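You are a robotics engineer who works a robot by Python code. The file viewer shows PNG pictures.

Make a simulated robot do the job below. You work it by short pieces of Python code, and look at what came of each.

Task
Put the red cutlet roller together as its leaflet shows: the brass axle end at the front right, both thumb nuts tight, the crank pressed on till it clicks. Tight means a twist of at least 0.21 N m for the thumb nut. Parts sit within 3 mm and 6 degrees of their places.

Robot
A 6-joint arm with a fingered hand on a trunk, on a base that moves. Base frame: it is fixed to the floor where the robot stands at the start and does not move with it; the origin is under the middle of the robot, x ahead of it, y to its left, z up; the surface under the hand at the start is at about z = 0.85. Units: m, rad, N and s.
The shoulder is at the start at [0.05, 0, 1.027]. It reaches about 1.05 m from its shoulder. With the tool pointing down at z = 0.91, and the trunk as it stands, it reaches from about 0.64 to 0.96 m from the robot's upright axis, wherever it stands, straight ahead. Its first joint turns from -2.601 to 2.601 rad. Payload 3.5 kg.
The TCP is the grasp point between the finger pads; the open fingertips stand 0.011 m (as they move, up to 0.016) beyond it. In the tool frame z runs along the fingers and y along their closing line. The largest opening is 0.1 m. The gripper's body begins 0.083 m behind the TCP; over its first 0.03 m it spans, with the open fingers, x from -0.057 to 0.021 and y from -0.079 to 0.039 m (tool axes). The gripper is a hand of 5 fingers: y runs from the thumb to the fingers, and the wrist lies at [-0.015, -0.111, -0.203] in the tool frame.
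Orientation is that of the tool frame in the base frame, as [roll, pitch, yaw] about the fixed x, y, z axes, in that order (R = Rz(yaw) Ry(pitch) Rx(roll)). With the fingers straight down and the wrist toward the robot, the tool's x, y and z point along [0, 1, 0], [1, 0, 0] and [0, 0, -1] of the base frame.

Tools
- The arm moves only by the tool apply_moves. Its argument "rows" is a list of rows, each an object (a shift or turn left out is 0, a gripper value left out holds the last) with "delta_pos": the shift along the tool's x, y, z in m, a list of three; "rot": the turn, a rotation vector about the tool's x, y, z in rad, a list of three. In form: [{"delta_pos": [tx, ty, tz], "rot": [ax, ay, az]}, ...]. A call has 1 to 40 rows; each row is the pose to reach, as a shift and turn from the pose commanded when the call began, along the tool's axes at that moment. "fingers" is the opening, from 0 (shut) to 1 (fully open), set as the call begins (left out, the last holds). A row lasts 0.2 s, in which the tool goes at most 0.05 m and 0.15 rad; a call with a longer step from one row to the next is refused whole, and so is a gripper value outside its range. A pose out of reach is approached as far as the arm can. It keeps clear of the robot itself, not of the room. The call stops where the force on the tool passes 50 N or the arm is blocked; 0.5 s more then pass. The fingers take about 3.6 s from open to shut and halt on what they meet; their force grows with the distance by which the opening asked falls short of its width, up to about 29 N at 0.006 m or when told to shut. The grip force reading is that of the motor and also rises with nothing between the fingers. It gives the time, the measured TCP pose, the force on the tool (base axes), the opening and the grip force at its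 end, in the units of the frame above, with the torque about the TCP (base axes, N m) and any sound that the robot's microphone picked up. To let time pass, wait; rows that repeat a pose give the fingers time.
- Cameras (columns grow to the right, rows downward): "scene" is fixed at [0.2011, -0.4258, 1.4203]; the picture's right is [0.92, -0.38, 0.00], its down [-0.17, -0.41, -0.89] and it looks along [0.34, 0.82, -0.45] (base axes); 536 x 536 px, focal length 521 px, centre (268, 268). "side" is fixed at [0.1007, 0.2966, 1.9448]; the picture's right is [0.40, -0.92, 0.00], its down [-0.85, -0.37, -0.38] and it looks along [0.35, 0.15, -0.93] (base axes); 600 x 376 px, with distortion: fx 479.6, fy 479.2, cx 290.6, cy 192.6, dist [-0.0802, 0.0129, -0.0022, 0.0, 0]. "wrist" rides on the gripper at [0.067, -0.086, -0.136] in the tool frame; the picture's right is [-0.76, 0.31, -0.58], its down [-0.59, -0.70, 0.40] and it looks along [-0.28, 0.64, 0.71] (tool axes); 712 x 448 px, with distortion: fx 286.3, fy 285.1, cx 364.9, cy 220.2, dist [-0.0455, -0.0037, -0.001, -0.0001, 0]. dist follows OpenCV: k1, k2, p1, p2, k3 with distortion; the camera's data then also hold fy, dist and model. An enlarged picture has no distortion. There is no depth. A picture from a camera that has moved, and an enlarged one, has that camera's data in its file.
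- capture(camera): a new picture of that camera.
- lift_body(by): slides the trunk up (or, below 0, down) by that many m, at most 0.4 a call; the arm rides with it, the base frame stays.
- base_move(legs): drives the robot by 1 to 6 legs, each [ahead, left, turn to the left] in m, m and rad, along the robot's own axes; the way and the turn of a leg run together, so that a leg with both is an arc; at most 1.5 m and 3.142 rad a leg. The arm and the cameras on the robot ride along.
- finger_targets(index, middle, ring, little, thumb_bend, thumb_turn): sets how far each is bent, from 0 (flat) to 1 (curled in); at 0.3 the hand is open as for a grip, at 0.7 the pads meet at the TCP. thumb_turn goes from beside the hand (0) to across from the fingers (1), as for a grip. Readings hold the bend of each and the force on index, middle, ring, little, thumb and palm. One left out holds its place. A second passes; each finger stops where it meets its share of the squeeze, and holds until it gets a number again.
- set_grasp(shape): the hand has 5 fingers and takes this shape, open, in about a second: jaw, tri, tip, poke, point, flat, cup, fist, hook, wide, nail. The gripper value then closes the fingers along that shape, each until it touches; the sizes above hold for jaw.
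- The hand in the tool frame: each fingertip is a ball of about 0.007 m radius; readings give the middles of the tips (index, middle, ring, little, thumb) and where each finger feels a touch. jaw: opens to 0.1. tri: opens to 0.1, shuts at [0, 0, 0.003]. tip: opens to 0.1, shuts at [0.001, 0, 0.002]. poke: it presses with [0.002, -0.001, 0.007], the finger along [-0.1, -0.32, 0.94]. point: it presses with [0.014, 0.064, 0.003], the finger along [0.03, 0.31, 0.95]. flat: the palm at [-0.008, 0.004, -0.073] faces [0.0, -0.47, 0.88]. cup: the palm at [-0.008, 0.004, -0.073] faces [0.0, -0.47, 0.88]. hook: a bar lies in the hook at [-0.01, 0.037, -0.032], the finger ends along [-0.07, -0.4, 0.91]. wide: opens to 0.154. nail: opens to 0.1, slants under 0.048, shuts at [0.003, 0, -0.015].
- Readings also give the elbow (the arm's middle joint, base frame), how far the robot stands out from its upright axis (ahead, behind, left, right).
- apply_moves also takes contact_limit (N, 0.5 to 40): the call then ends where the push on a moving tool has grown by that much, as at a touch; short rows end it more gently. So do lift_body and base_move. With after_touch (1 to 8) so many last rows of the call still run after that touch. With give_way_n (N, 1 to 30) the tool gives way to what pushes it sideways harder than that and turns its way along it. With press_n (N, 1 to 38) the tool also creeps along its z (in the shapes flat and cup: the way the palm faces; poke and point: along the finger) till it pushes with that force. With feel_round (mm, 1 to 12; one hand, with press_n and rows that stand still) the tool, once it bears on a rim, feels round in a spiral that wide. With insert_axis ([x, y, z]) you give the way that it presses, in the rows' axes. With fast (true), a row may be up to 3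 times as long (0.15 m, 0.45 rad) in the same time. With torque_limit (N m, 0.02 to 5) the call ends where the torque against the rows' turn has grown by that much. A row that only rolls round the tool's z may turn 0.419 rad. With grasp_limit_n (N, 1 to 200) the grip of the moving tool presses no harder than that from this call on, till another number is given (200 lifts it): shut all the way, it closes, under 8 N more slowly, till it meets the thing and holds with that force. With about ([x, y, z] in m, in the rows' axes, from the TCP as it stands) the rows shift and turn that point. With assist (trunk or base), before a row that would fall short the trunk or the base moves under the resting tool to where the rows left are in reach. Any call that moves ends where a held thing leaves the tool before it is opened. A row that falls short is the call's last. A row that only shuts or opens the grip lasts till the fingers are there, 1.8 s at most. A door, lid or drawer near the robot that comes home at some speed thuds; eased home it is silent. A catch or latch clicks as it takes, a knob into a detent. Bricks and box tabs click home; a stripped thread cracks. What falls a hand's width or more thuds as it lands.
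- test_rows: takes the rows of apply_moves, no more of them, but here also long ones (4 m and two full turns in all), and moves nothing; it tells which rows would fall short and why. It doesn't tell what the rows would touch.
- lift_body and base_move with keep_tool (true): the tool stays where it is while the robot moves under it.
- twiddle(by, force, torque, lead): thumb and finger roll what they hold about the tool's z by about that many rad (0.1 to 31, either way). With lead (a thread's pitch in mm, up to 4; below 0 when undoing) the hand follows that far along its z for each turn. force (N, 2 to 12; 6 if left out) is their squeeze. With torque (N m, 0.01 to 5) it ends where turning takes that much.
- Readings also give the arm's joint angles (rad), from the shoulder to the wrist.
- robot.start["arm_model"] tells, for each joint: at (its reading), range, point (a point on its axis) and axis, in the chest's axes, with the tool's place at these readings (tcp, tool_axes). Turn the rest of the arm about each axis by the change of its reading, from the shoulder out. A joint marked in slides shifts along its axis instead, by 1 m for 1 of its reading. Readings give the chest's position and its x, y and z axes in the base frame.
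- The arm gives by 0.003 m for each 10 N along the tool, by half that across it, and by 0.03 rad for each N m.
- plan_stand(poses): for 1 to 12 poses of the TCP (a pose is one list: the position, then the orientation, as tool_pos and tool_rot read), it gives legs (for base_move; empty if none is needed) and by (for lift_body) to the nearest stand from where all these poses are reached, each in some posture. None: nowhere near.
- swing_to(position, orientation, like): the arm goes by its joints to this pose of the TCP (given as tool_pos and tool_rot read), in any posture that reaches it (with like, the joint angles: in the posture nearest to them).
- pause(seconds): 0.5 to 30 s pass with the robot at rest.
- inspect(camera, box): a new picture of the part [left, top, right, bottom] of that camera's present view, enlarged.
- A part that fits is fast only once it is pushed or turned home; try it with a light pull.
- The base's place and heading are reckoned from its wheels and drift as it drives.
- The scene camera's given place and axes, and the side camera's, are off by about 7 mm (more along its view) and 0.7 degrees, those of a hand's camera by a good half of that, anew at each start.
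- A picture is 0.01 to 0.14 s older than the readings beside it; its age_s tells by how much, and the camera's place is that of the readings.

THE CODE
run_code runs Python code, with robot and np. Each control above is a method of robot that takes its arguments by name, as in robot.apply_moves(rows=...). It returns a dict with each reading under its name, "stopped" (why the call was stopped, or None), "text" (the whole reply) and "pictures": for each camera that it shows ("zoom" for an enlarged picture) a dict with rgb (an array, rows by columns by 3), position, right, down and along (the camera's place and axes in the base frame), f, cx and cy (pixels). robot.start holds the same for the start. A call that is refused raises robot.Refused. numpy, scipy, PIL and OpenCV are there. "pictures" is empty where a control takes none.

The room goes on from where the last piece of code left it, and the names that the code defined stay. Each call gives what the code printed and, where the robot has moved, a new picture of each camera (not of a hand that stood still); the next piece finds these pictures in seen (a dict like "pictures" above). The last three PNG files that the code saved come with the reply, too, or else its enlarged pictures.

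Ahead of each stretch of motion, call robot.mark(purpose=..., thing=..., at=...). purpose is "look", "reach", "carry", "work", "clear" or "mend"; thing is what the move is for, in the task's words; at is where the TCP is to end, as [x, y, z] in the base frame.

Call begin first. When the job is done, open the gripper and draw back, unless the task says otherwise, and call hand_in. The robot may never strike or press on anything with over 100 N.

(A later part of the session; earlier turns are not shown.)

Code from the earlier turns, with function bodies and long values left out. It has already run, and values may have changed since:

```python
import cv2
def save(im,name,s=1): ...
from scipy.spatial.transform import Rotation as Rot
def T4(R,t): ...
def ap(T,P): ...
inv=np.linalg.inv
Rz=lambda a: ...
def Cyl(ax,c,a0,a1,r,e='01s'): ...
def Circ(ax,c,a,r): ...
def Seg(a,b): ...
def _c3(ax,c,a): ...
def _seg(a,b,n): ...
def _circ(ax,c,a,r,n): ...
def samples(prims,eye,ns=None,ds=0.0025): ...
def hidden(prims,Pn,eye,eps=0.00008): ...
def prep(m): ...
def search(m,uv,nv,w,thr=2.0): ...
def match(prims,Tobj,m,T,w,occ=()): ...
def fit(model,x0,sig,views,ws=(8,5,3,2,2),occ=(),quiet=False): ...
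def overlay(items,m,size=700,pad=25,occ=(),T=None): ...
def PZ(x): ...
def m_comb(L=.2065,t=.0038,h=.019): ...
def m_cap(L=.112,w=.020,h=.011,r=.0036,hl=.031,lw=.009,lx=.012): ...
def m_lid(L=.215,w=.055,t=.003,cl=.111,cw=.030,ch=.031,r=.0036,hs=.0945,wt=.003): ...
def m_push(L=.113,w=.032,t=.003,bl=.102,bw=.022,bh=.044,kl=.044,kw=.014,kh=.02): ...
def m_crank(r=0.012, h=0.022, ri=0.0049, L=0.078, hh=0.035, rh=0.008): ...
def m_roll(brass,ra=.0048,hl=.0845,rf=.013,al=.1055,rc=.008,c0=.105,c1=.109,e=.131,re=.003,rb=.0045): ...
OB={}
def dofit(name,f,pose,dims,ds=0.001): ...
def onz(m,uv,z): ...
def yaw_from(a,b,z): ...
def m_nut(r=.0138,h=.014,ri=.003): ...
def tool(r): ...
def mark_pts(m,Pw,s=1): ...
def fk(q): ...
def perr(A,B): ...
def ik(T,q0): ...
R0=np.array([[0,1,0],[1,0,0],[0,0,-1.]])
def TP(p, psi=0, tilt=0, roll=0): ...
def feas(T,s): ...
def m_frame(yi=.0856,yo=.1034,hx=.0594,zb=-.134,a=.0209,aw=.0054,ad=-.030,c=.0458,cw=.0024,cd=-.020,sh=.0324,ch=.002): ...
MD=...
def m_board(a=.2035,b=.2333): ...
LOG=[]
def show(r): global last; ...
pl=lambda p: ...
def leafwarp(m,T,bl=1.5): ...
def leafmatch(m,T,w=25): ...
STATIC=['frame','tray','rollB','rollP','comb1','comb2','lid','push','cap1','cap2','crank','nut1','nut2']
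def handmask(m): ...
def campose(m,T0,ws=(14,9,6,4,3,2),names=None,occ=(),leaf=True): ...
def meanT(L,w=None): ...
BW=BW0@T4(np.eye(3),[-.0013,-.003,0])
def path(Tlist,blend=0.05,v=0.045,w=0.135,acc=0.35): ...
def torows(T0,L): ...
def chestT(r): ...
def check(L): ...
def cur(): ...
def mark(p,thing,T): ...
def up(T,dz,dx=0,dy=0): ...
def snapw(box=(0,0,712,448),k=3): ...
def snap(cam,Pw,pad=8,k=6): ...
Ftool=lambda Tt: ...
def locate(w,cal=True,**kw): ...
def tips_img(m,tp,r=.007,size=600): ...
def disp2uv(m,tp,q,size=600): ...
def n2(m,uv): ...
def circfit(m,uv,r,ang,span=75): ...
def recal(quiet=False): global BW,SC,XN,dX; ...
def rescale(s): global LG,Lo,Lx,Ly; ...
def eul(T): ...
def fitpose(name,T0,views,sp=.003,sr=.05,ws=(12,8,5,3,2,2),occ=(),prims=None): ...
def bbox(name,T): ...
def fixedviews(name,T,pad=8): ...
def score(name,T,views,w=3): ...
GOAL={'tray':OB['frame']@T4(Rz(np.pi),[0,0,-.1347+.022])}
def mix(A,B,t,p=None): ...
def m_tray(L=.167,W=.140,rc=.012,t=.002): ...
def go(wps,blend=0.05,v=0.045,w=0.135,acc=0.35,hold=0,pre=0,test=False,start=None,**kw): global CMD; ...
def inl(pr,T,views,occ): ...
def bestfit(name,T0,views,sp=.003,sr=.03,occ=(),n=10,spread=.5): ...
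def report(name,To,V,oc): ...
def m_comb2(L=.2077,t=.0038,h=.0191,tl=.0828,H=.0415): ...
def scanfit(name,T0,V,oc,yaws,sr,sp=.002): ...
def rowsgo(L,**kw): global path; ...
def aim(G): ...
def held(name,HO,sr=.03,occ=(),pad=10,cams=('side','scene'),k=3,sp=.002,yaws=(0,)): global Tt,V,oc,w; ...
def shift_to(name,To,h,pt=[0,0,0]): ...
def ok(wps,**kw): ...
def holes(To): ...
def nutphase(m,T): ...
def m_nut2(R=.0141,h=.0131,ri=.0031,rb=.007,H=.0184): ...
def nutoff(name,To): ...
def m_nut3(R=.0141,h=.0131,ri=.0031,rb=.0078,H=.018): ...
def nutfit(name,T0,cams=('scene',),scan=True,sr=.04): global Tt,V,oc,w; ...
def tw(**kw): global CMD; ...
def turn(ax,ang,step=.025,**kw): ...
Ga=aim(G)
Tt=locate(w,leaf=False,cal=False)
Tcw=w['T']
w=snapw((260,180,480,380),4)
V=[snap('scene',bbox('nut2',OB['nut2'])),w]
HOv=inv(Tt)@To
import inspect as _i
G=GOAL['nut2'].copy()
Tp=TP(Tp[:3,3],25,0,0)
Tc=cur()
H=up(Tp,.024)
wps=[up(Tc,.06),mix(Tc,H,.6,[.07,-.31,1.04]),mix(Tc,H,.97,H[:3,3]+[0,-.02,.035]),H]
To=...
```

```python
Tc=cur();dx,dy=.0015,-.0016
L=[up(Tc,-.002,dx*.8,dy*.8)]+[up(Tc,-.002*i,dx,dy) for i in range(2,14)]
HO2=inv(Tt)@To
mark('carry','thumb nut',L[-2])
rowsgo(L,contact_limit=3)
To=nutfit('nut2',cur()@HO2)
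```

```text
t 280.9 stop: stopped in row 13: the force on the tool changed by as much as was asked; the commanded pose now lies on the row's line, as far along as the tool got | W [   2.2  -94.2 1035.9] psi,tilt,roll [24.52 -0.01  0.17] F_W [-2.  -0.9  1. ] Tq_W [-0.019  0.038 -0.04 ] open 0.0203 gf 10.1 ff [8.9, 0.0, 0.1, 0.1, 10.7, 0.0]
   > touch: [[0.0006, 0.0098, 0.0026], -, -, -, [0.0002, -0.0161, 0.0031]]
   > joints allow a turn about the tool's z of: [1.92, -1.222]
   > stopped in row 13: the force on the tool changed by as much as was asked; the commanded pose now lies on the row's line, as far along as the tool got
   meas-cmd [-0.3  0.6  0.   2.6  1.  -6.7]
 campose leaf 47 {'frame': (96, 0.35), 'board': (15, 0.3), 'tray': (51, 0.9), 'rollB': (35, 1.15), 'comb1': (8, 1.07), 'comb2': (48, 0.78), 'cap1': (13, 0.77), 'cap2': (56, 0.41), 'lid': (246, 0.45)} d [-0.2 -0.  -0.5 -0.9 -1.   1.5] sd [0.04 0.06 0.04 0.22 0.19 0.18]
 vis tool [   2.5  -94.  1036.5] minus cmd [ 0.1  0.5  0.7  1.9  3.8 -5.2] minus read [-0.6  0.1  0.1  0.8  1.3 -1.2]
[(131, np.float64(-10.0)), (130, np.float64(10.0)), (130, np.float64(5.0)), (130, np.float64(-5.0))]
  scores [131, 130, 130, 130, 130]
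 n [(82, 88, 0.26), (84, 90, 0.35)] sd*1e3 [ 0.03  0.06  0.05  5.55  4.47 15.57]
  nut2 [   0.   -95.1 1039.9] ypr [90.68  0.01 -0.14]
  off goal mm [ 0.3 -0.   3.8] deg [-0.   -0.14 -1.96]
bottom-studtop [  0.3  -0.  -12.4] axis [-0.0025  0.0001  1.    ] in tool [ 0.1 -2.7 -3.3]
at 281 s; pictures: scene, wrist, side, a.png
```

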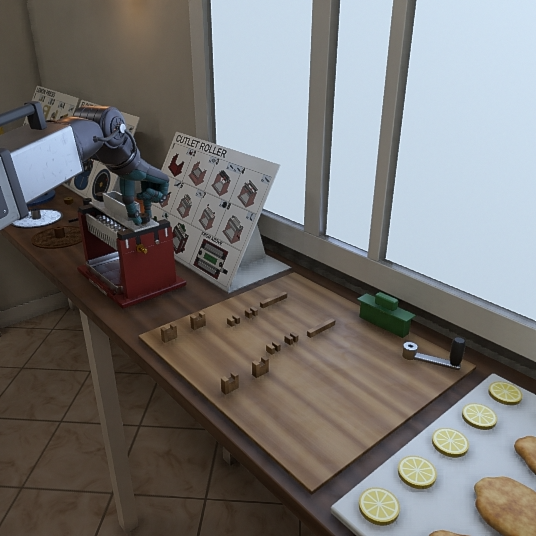

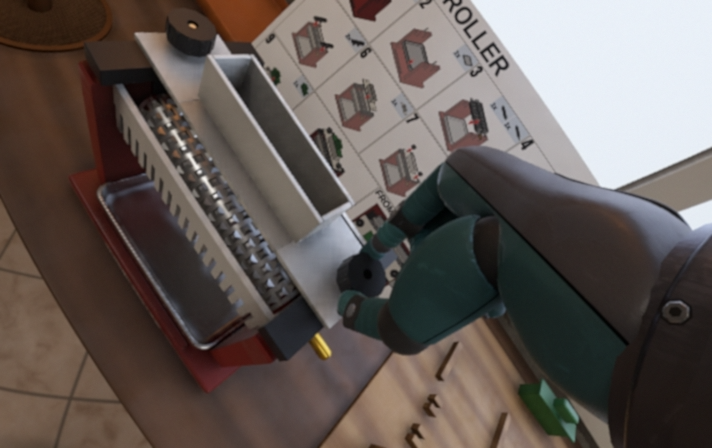

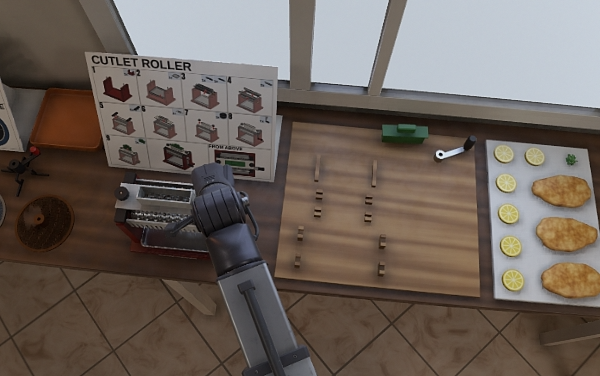

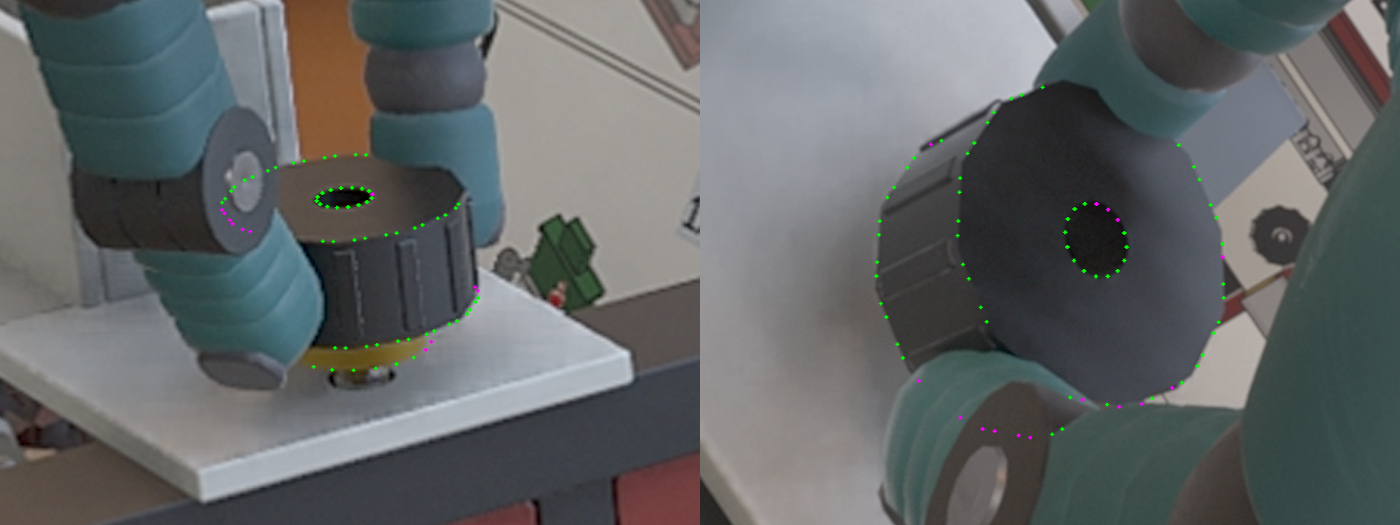

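```python
mark('work','thumb nut',up(cur(),-.004))
tw(by=20,lead=1.25,torque=0.1)
To=nutfit('nut2',up(To,-.0033))
```

```text
t 351.3 stop: the twist at the wrist rose to the torque asked for | W [   0.8  -94.2 1032. ] psi,tilt,roll [25.03 -0.53 -0.05] F_W [-0.4  0.8  0.9] Tq_W [-0.01   0.003  0.   ] open 0.037 gf 0.0 ff [0.1, 0.1, 0.1, 0.1, 0.1, 0.0]
   > fingers rolled: 19.6
   > strokes: 30
   > stopped: the twist at the wrist rose to the torque asked for
[[0.0008, 0.0282, 0.0039], [-0.0085, -0.0111, -0.033], [-0.0227, -0.0171, -0.0413], [-0.0329, -0.0161, -0.0484], [0.0001, -0.0297, 0.0033]]
 campose leaf 40 {'frame': (97, 0.28), 'board': (14, 0.27), 'tray': (50, 0.98), 'rollB': (34, 1.11), 'comb1': (8, 1.63), 'comb2': (47, 1.17), 'cap1': (8, 1.17), 'cap2': (57, 0.65), 'lid': (218, 0.5)} d [ 0.8 -0.6 -0.2 -1.9 -1.5  1. ] sd [0.05 0.07 0.04 0.23 0.2  0.2 ]
 vis tool [   1.1  -95.3 1032.3] minus cmd [ 0.3 -1.1  0.4  0.2 -3.6  0.2] minus read [ 0.2 -0.1  0.6  0.2  2.3 -1.3]
[(151, np.float64(-10.0)), (150, np.float64(-5.0)), (150, np.float64(0.0)), (150, np.float64(5.0))]
  scores [150, 150, 150, 150, 150]
 n [(101, 101, 0.44), (100, 104, 0.35)] sd*1e3 [ 0.03  0.05  0.05  3.9   4.26 12.58]
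  nut2 [   0.1  -95.1 1035.9] ypr [90.68 -0.05  0.1 ]
  off goal mm [ 0.3 -0.  -0.3] deg [ 0.05  0.1  -1.96]
bottom-studtop [  0.3  -0.  -16.5] axis [ 0.0017 -0.0008  1.    ] in tool [ 0.6 -0.8 -3.5]
at 351 s; pictures: scene, wrist, side, a.png
```

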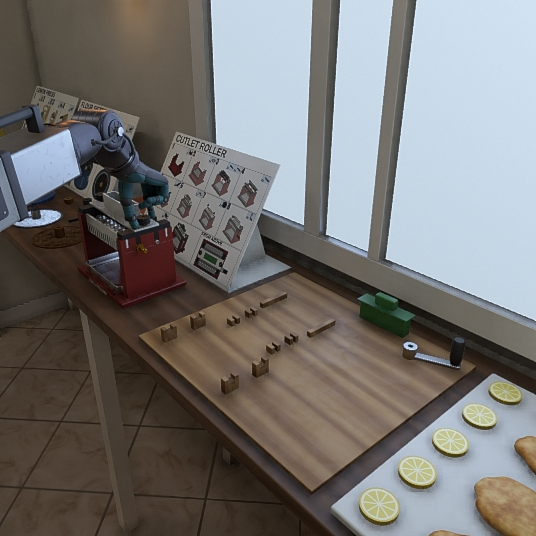

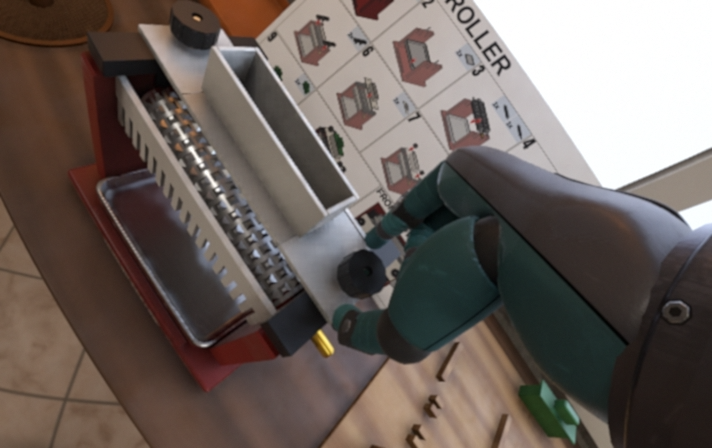

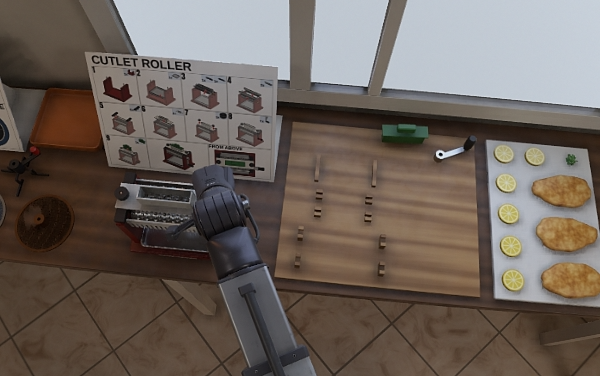

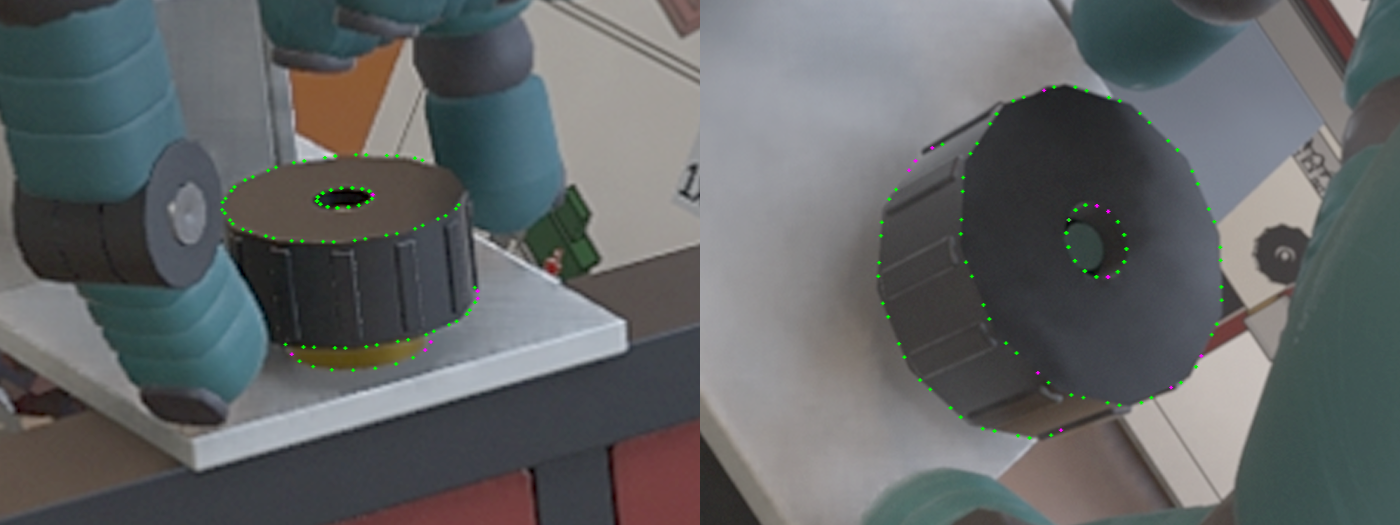

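```python
Tg=aim(TP(To[:3,3]+[0,0,-.0030],25)@T4(np.eye(3),[-.0005,.002,0]))
print(np.round(perr(Tg,cur())*1000,1))
mark('work','thumb nut',Tg)
rowsgo([Tg,Tg,Tg],fingers=.12,grasp_limit_n=200)
if last['grasp_force']<22: go([],hold=1,fingers=.12)
print(last['fingertips'])
```

```text
[ 1.1  0.6  0.5 -1.5  4.2  1.9]
t 352.4 stop: None | W [   2.8  -94.6 1031.7] psi,tilt,roll [24.86 -0.3   0.35] F_W [-1.7 -0.3  0.5] Tq_W [ 0.007 -0.044 -0.04 ] open 0.0246 gf 28.7 ff [19.6, 0.0, 0.1, 0.0, 21.3, 0.0]
   > mean force: [-0.66, -0.21, 0.39]
   > touch: [[0.001, 0.0115, 0.0029], -, -, -, [-0.0008, -0.0147, 0.003]]
   > joints allow a turn about the tool's z of: [1.92, -1.222]
   meas-cmd [ 0.9 -1.  -0.8  7.8 -4.  -2.3]
[[0.0007, 0.0153, 0.0031], [-0.0089, -0.0133, -0.0364], [-0.0235, -0.0175, -0.0431], [-0.0319, -0.0168, -0.0518], [-0.0002, -0.0189, 0.0029]]
at 352 s; pictures: scene, wrist, side
```

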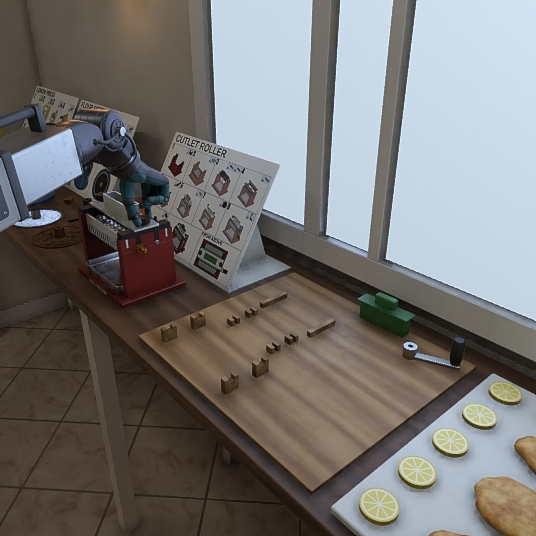

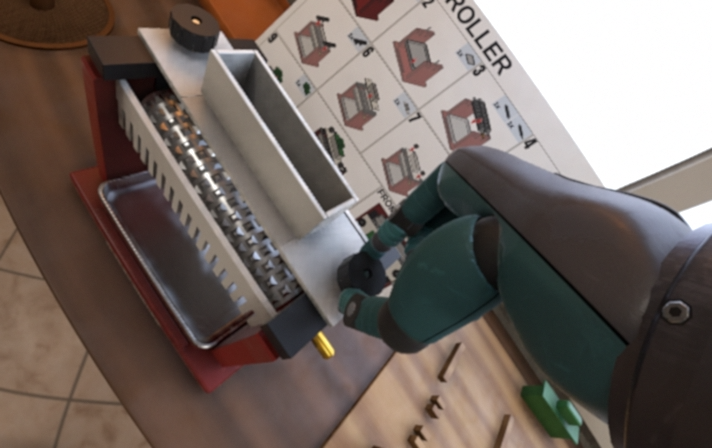

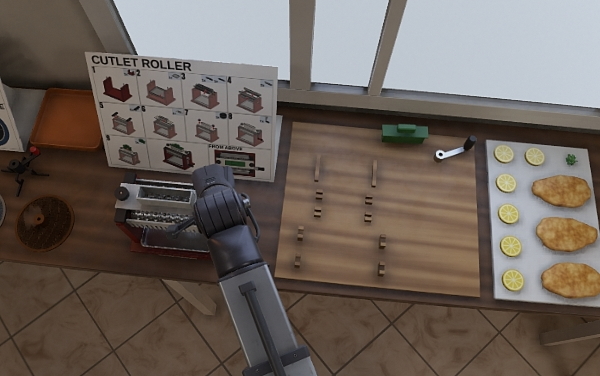

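```python
axp=ap(cur(),[.0002,-.0018,0]);print(axp)
turn(axp,-.8,step=.035,torque_limit=.28)
print(last['fingertips'])
T_before=To.copy()
To=nutfit('nut2',To)
```

```text
[ 0.0006 -0.0947  1.0321]
t 356.6 stop: stopped in row 12: the torque grew by the amount asked; the commanded pose is now the measured one | W [   2.9  -94.9 1031.7] psi,tilt,roll [ 3.89 -0.13  0.34] F_W [1.8 0.1 1.6] Tq_W [-0.009 -0.029  0.27 ] open 0.0137 gf 27.5 ff [29.7, 0.0, 0.1, 0.1, 28.1, 0.1]
   > touch: [[-0.0002, 0.0119, 0.0029], -, -, -, [-0.0004, -0.015, 0.0023]]
   > joints allow a turn about the tool's z of: [1.571, -1.571]
   > stopped in row 12: the torque grew by the amount asked; the commanded pose is now the measured one
   meas-cmd [  0.7   0.6  -0.4   3.8  -3.1 432.1]
[[0.0007, 0.0153, 0.0031], [-0.0076, -0.0153, -0.0493], [-0.0229, -0.0207, -0.0555], [-0.0322, -0.0167, -0.0619], [-0.0005, -0.0191, 0.0024]]
 campose leaf 47 {'frame': (93, 0.72), 'board': (11, 0.36), 'tray': (40, 1.0), 'rollB': (24, 1.29), 'comb1': (6, 1.9), 'comb2': (27, 2.17), 'cap1': (2, 0.48), 'cap2': (67, 0.85), 'lid': (181, 0.57)} d [ 1.3 -0.5 -0.5 -2.1 -2.  -0.1] sd [0.05 0.05 0.04 0.19 0.21 0.23]
 vis tool [   2.   -94.6 1032.7] minus cmd [-0.9  0.2  1.  -1.4  1.6  1.1] minus read [ 0.1 -0.5  1.   0.5  2.8 -0.3]
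[(119, np.float64(-15.0)), (118, np.float64(-5.0)), (117, np.float64(-10.0)), (115, np.float64(0.0))]
  scores [118, 117, 117, 117, 117]
 n [(83, 83, 0.47), (82, 91, 0.47)] sd*1e3 [ 0.04  0.06  0.06  5.74  4.98 15.86]
  nut2 [   0.2  -95.1 1035.7] ypr [81.87 -0.07  0.16]
  off goal mm [ 0.4 -0.1 -0.4] deg [  0.08   0.16 -10.77]
bottom-studtop [  0.3  -0.  -16.6] axis [ 0.0026 -0.0016  1.    ] in tool [-0.4 -1.9 -3. ]
at 357 s; pictures: scene, wrist, side, a.png
```

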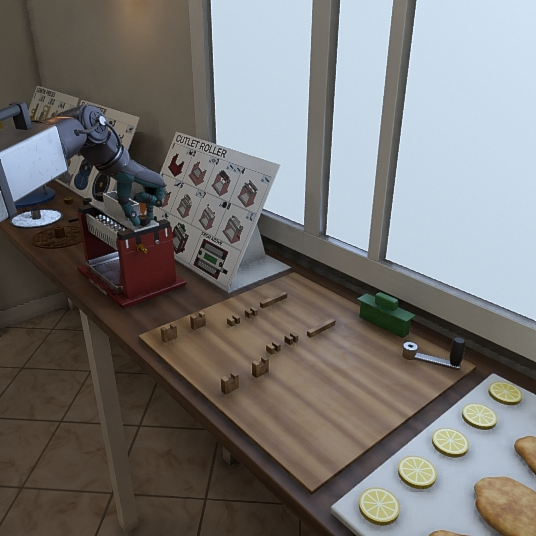

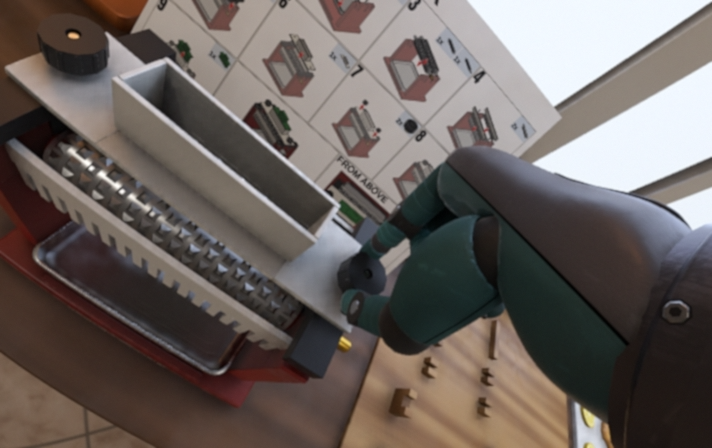

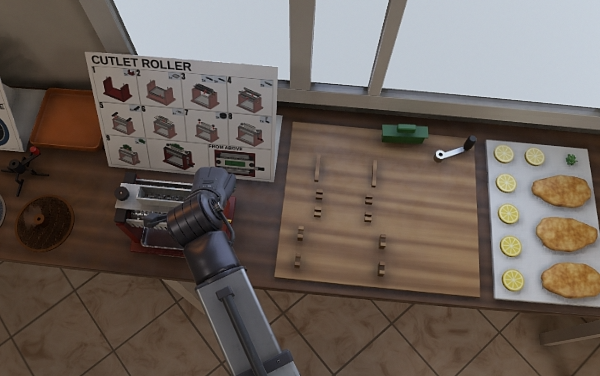

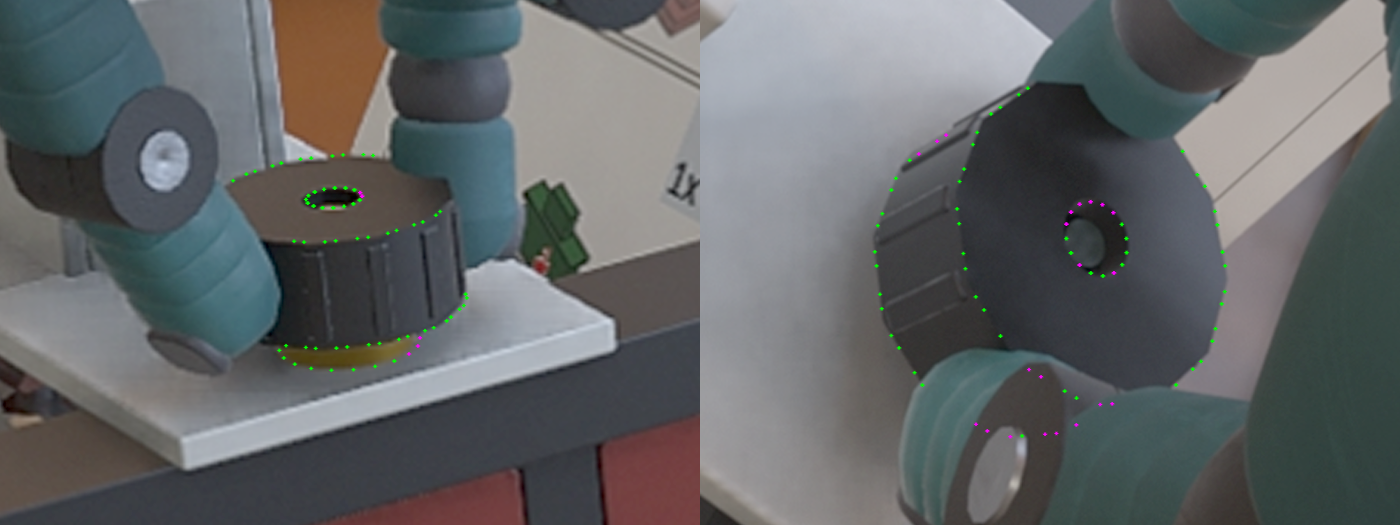

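```python
Tq=[];Fs=[]
for i in range(8):
    r=robot.capture(camera='scene')
    if 'wrist_torque' in r: Tq.append(BW[:3,:3].T@r['wrist_torque']);Fs.append(BW[:3,:3].T@r['force'])
print(np.array(Tq),np.mean(Tq,0),np.mean(Fs,0),r.get('time_s'))
OB['nut2']=To.copy()
print(MD['crank']);print(OB['crank'],eul(OB['crank']))
print(MD['rollB']);print(OB['rollB'])
print(MD['frame']);print(OB['frame'])
print(MD['cap2'],OB['cap2']);print(MD['lid'],OB['lid'])
a=snap('scene',np.array([[-.0213,-.135,.99],[-.0213,-.10,.965]]),6)
b=snap('scene',bbox('crank',OB['crank']),6);c=snap('side',bbox('crank',OB['crank']),6)
save(a,'a.png',2);save(b,'b.png',2);save(c,'c.png',2)
```

```text
0.10582649999999999, 'r': 0.004019999999999999, 'e': '1'}, {'k': 'cyl', 'ax': 1, 'c': array([0., 0.]), 'a0': -0.10602749999999998, 'a1': -0.0849225, 'r': 0.005025, 'e': 's'}, {'k': 'cyl', 'ax': 1, 'c': array([0., 0.]), 'a0': -0.109746, 'a1': -0.10602749999999998, 'r': 0.008441999999999998, 'e': '01s'}, {'k': 'cyl', 'ax': 1, 'c': array([0., 0.]), 'a0': -0.12803699999999998, 'a1': -0.109746, 'r': 0.0046229999999999995, 'e': 's'}, {'k': 'cyl', 'ax': 1, 'c': array([0., 0.]), 'a0': -0.13105199999999997, 'a1': -0.109746, 'r': 0.0034169999999999995, 'e': '0'}]
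[[ 1.     -0.0003  0.0002 -0.0213]
 [ 0.0003  1.     -0.0001 -0.001 ]
 [-0.0002  0.0001  1.      0.9767]
 [ 0.      0.      0.      1.    ]]
[{'k': 'box', 'lo': array([-0.0597, -0.1039, -0.1347]), 'hi': array([ 0.0597, -0.086 , -0.0301]), 'e': 'vb'}, {'k': 'box', 'lo': array([-0.0597, -0.1039, -0.0201]), 'hi': array([-0.0484, -0.086 , -0.002 ]), 'e': 'v'}, {'k': 'box', 'lo': array([-0.0577, -0.1039, -0.002 ]), 'hi': array([-0.0505, -0.086 ,  0.    ]), 'e': ''}, {'k': 'seg', 'a': array([-0.0577, -0.1039,  0.    ]), 'b': array([-0.0505, -0.1039,  0.    ])}, {'k': 'seg', 'a': array([-0.0577, -0.086 ,  0.    ]), 'b': array([-0.0505, -0.086 ,  0.    ])}, {'k': 'box', 'lo': array([-0.0436, -0.1039, -0.0201]), 'hi': array([-0.0264, -0.086 , -0.002 ]), 'e': 'v'}, {'k': 'box', 'lo': array([-0.0416, -0.1039, -0.002 ]), 'hi': array([-0.0284, -0.086 ,  0.    ]), 'e': ''}, {'k': 'seg', 'a': array([-0.0416, -0.1039,  0.    ]), 'b': array([-0.0284, -0.1039,  0.    ])}, {'k': 'seg', 'a': array([-0.0416, -0.086 ,  0.    ]), 'b': array([-0.0284, -0.086 ,  0.    ])}, {'k': 'box', 'lo': array([-0.0156, -0.1039, -0.0201]), 'hi': array([ 0.0156, -0.086 , -0.002 ]), 'e': 'v'}, {'k': 'box', 'lo': array([-0.0136, -0.1039, -0.002 ]), 'hi': array([ 0.0136, -0.086 ,  0.    ]), 'e': ''}, {'k': 'seg', 'a': array([-0.0136, -0.1039,  0.    ]), 'b': array([ 0.0136, -0.1039,  0.    ])}, {'k': 'seg', 'a': array([-0.0136, -0.086 ,  0.    ]), 'b': array([ 0.0136, -0.086 ,  0.    ])}, {'k': 'box', 'lo': array([ 0.0264, -0.1039, -0.0201]), 'hi': array([ 0.0436, -0.086 , -0.002 ]), 'e': 'v'}, {'k': 'box', 'lo': array([ 0.0284, -0.1039, -0.002 ]), 'hi': array([ 0.0416, -0.086 ,  0.    ]), 'e': ''}, {'k': 'seg', 'a': array([ 0.0284, -0.1039,  0.    ]), 'b': array([ 0.0416, -0.1039,  0.    ])}, {'k': 'seg', 'a':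 array([ 0.0284, -0.086 ,  0.    ]), 'b': array([ 0.0416, -0.086 ,  0.    ])}, {'k': 'box', 'lo': array([ 0.0484, -0.1039, -0.0201]), 'hi': array([ 0.0597, -0.086 , -0.002 ]), 'e': 'v'}, {'k': 'box', 'lo': array([ 0.0505, -0.1039, -0.002 ]), 'hi': array([ 0.0577, -0.086 ,  0.    ]), 'e': ''}, {'k': 'seg', 'a': array([ 0.0505, -0.1039,  0.    ]), 'b': array([ 0.0577, -0.1039,  0.    ])}, {'k': 'seg', 'a': array([ 0.0505, -0.086 ,  0.    ]), 'b': array([ 0.0577, -0.086 ,  0.    ])}, {'k': 'box', 'lo': array([-0.0597, -0.1039, -0.0312]), 'hi': array([-0.0264, -0.086 , -0.0199]), 'e': ''}, {'k': 'box', 'lo': array([-0.0156, -0.1039, -0.0312]), 'hi': array([ 0.0156, -0.086 , -0.0199]), 'e': ''}, {'k': 'box', 'lo': array([ 0.0264, -0.1039, -0.0312]), 'hi': array([ 0.0597, -0.086 , -0.0199]), 'e': ''}, {'k': 'cyl', 'ax': 2, 'c': array([ 0.   , -0.095]), 'a0': 0.0, 'a1': 0.031054499999999995, 'r': 0.003015, 'e': 's'}, {'k': 'circ', 'ax': 2, 'c': array([ 0.   , -0.095]), 'a': 0.032561999999999994, 'r': 0.0020099999999999996}, {'k': 'box', 'lo': array([-0.0769, -0.0693, -0.1347]), 'hi': array([-0.0719,  0.0693, -0.1296]), 'e': ''}, {'k': 'box', 'lo': array([-0.0597,  0.086 , -0.1347]), 'hi': array([ 0.0597,  0.1039, -0.0301]), 'e': 'vb'}, {'k': 'box', 'lo': array([-0.0597,  0.086 , -0.0201]), 'hi': array([-0.0484,  0.1039, -0.002 ]), 'e': 'v'}, {'k': 'box', 'lo': array([-0.0577,  0.086 , -0.002 ]), 'hi': array([-0.0505,  0.1039,  0.    ]), 'e': ''}, {'k': 'seg', 'a': array([-0.0577,  0.086 ,  0.    ]), 'b': array([-0.0505,  0.086 ,  0.    ])}, {'k': 'seg', 'a': array([-0.0577,  0.1039,  0.    ]), 'b': array([-0.0505,  0.1039,  0.    ])}, {'k': 'box', 'lo': array([-0.0436,  0.086 , -0.0201]), 'hi': array([-0.0264,  0.1039, -0.002 ]), 'e': 'v'}, {'k': 'box', 'lo': array([-0.0416,  0.086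 , -0.002 ]), 'hi': array([-0.0284,  0.1039,  0.    ]), 'e': ''}, {'k': 'seg', 'a': array([-0.0416,  0.086 ,  0.    ]), 'b': array([-0.0284,  0.086 ,  0.    ])}, {'k': 'seg', 'a': array([-0.0416,  0.1039,  0.    ]), 'b': array([-0.0284,  0.1039,  0.    ])}, {'k': 'box', 'lo': array([-0.0156,  0.086 , -0.0201]), 'hi': array([ 0.0156,  0.1039, -0.002 ]), 'e': 'v'}, {'k': 'box', 'lo': array([-0.0136,  0.086 , -0.002 ]), 'hi': array([0.0136, 0.1039, 0.    ]), 'e': ''}, {'k': 'seg', 'a': array([-0.0136,  0.086 ,  0.    ]), 'b': array([0.0136, 0.086 , 0.    ])}, {'k': 'seg', 'a': array([-0.0136,  0.1039,  0.    ]), 'b': array([0.0136, 0.1039, 0.    ])}, {'k': 'box', 'lo': array([ 0.0264,  0.086 , -0.0201]), 'hi': array([ 0.0436,  0.1039, -0.002 ]), 'e': 'v'}, {'k': 'box', 'lo': array([ 0.0284,  0.086 , -0.002 ]), 'hi': array([0.0416, 0.1039, 0.    ]), 'e': ''}, {'k': 'seg', 'a': array([0.0284, 0.086 , 0.    ]), 'b': array([0.0416, 0.086 , 0.    ])}, {'k': 'seg', 'a': array([0.0284, 0.1039, 0.    ]), 'b': array([0.0416, 0.1039, 0.    ])}, {'k': 'box', 'lo': array([ 0.0484,  0.086 , -0.0201]), 'hi': array([ 0.0597,  0.1039, -0.002 ]), 'e': 'v'}, {'k': 'box', 'lo': array([ 0.0505,  0.086 , -0.002 ]), 'hi': array([0.0577, 0.1039, 0.    ]), 'e': ''}, {'k': 'seg', 'a': array([0.0505, 0.086 , 0.    ]), 'b': array([0.0577, 0.086 , 0.    ])}, {'k': 'seg', 'a': array([0.0505, 0.1039, 0.    ]), 'b': array([0.0577, 0.1039, 0.    ])}, {'k': 'box', 'lo': array([-0.0597,  0.086 , -0.0312]), 'hi': array([-0.0264,  0.1039, -0.0199]), 'e': ''}, {'k': 'box', 'lo': array([-0.0156,  0.086 , -0.0312]), 'hi': array([ 0.0156,  0.1039, -0.0199]), 'e': ''}, {'k': 'box', 'lo': array([ 0.0264,  0.086 , -0.0312]), 'hi': array([ 0.0597,  0.1039, -0.0199]), 'e': ''}, {'k': 'cyl', 'ax': 2, 'c': array([0.   ,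 0.095]), 'a0': 0.0, 'a1': 0.031054499999999995, 'r': 0.003015, 'e': 's'}, {'k': 'circ', 'ax': 2, 'c': array([0.   , 0.095]), 'a': 0.032561999999999994, 'r': 0.0020099999999999996}, {'k': 'box', 'lo': array([ 0.0719, -0.0693, -0.1347]), 'hi': array([ 0.0769,  0.0693, -0.1296]), 'e': ''}, {'k': 'box', 'lo': array([-0.0804, -0.1161, -0.1467]), 'hi': array([ 0.0804,  0.1161, -0.1347]), 'e': ''}]
[[ 1.     -0.0003  0.0002 -0.0003]
 [ 0.0003  1.     -0.0001 -0.    ]
 [-0.0002  0.0001  1.      1.0014]
 [ 0.      0.      0.      1.    ]]
[{'k': 'box', 'lo': array([-0.0109, -0.0558, -0.0119]), 'hi': array([0.0109, 0.0558, 0.    ]), 'e': 'all'}, {'k': 'circ', 'ax': 2, 'c': array([0., 0.]), 'a': 0.0, 'r': np.float64(0.0037127010621604154)}, {'k': 'box', 'lo': array([-0.0087, -0.0261, -0.0281]), 'hi': array([ 0.0087, -0.0161, -0.0119]), 'e': 'v'}, {'k': 'box', 'lo': array([-0.0087,  0.0161, -0.0281]), 'hi': array([ 0.0087,  0.0261, -0.0119]), 'e': 'v'}] [[-0.0019 -1.      0.0025 -0.0003]
 [ 1.     -0.0019 -0.0092 -0.0952]
 [ 0.0092  0.0025  1.      1.0138]
 [ 0.      0.      0.      1.    ]]
[{'k': 'box', 'lo': array([-0.028 , -0.108 , -0.0037]), 'hi': array([0.028, 0.108, 0.   ]), 'e': 'all'}, {'k': 'box', 'lo': array([-0.0148, -0.0557,  0.    ]), 'hi': array([0.0148, 0.0557, 0.0319]), 'e': 'tv'}, {'k': 'circ', 'ax': 2, 'c': array([ 0.   , -0.095]), 'a': 0.0, 'r': np.float64(0.0036803734033287044)}, {'k': 'circ', 'ax': 2, 'c': array([0.   , 0.095]), 'a': 0.0, 'r': np.float64(0.0036803734033287044)}, {'k': 'seg', 'a': array([-0.0121, -0.053 ,  0.0319]), 'b': array([-0.0121,  0.053 ,  0.0319])}, {'k': 'seg', 'a': array([ 0.0121, -0.053 ,  0.0319]), 'b': array([0.0121, 0.053 , 0.0319])}, {'k': 'seg', 'a': array([-0.0121, -0.053 ,  0.0319]), 'b': array([ 0.0121, -0.053 ,  0.0319])}, {'k':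 'seg', 'a': array([-0.0121,  0.053 ,  0.0319]), 'b': array([0.0121, 0.053 , 0.0319])}] [[ 1.     -0.0002  0.0021  0.0001]
 [ 0.0002  1.     -0.0007 -0.0004]
 [-0.0021  0.0007  1.      1.0177]
 [ 0.      0.      0.      1.    ]]
at 357 s; pictures: a.png, b.png, c.png
```

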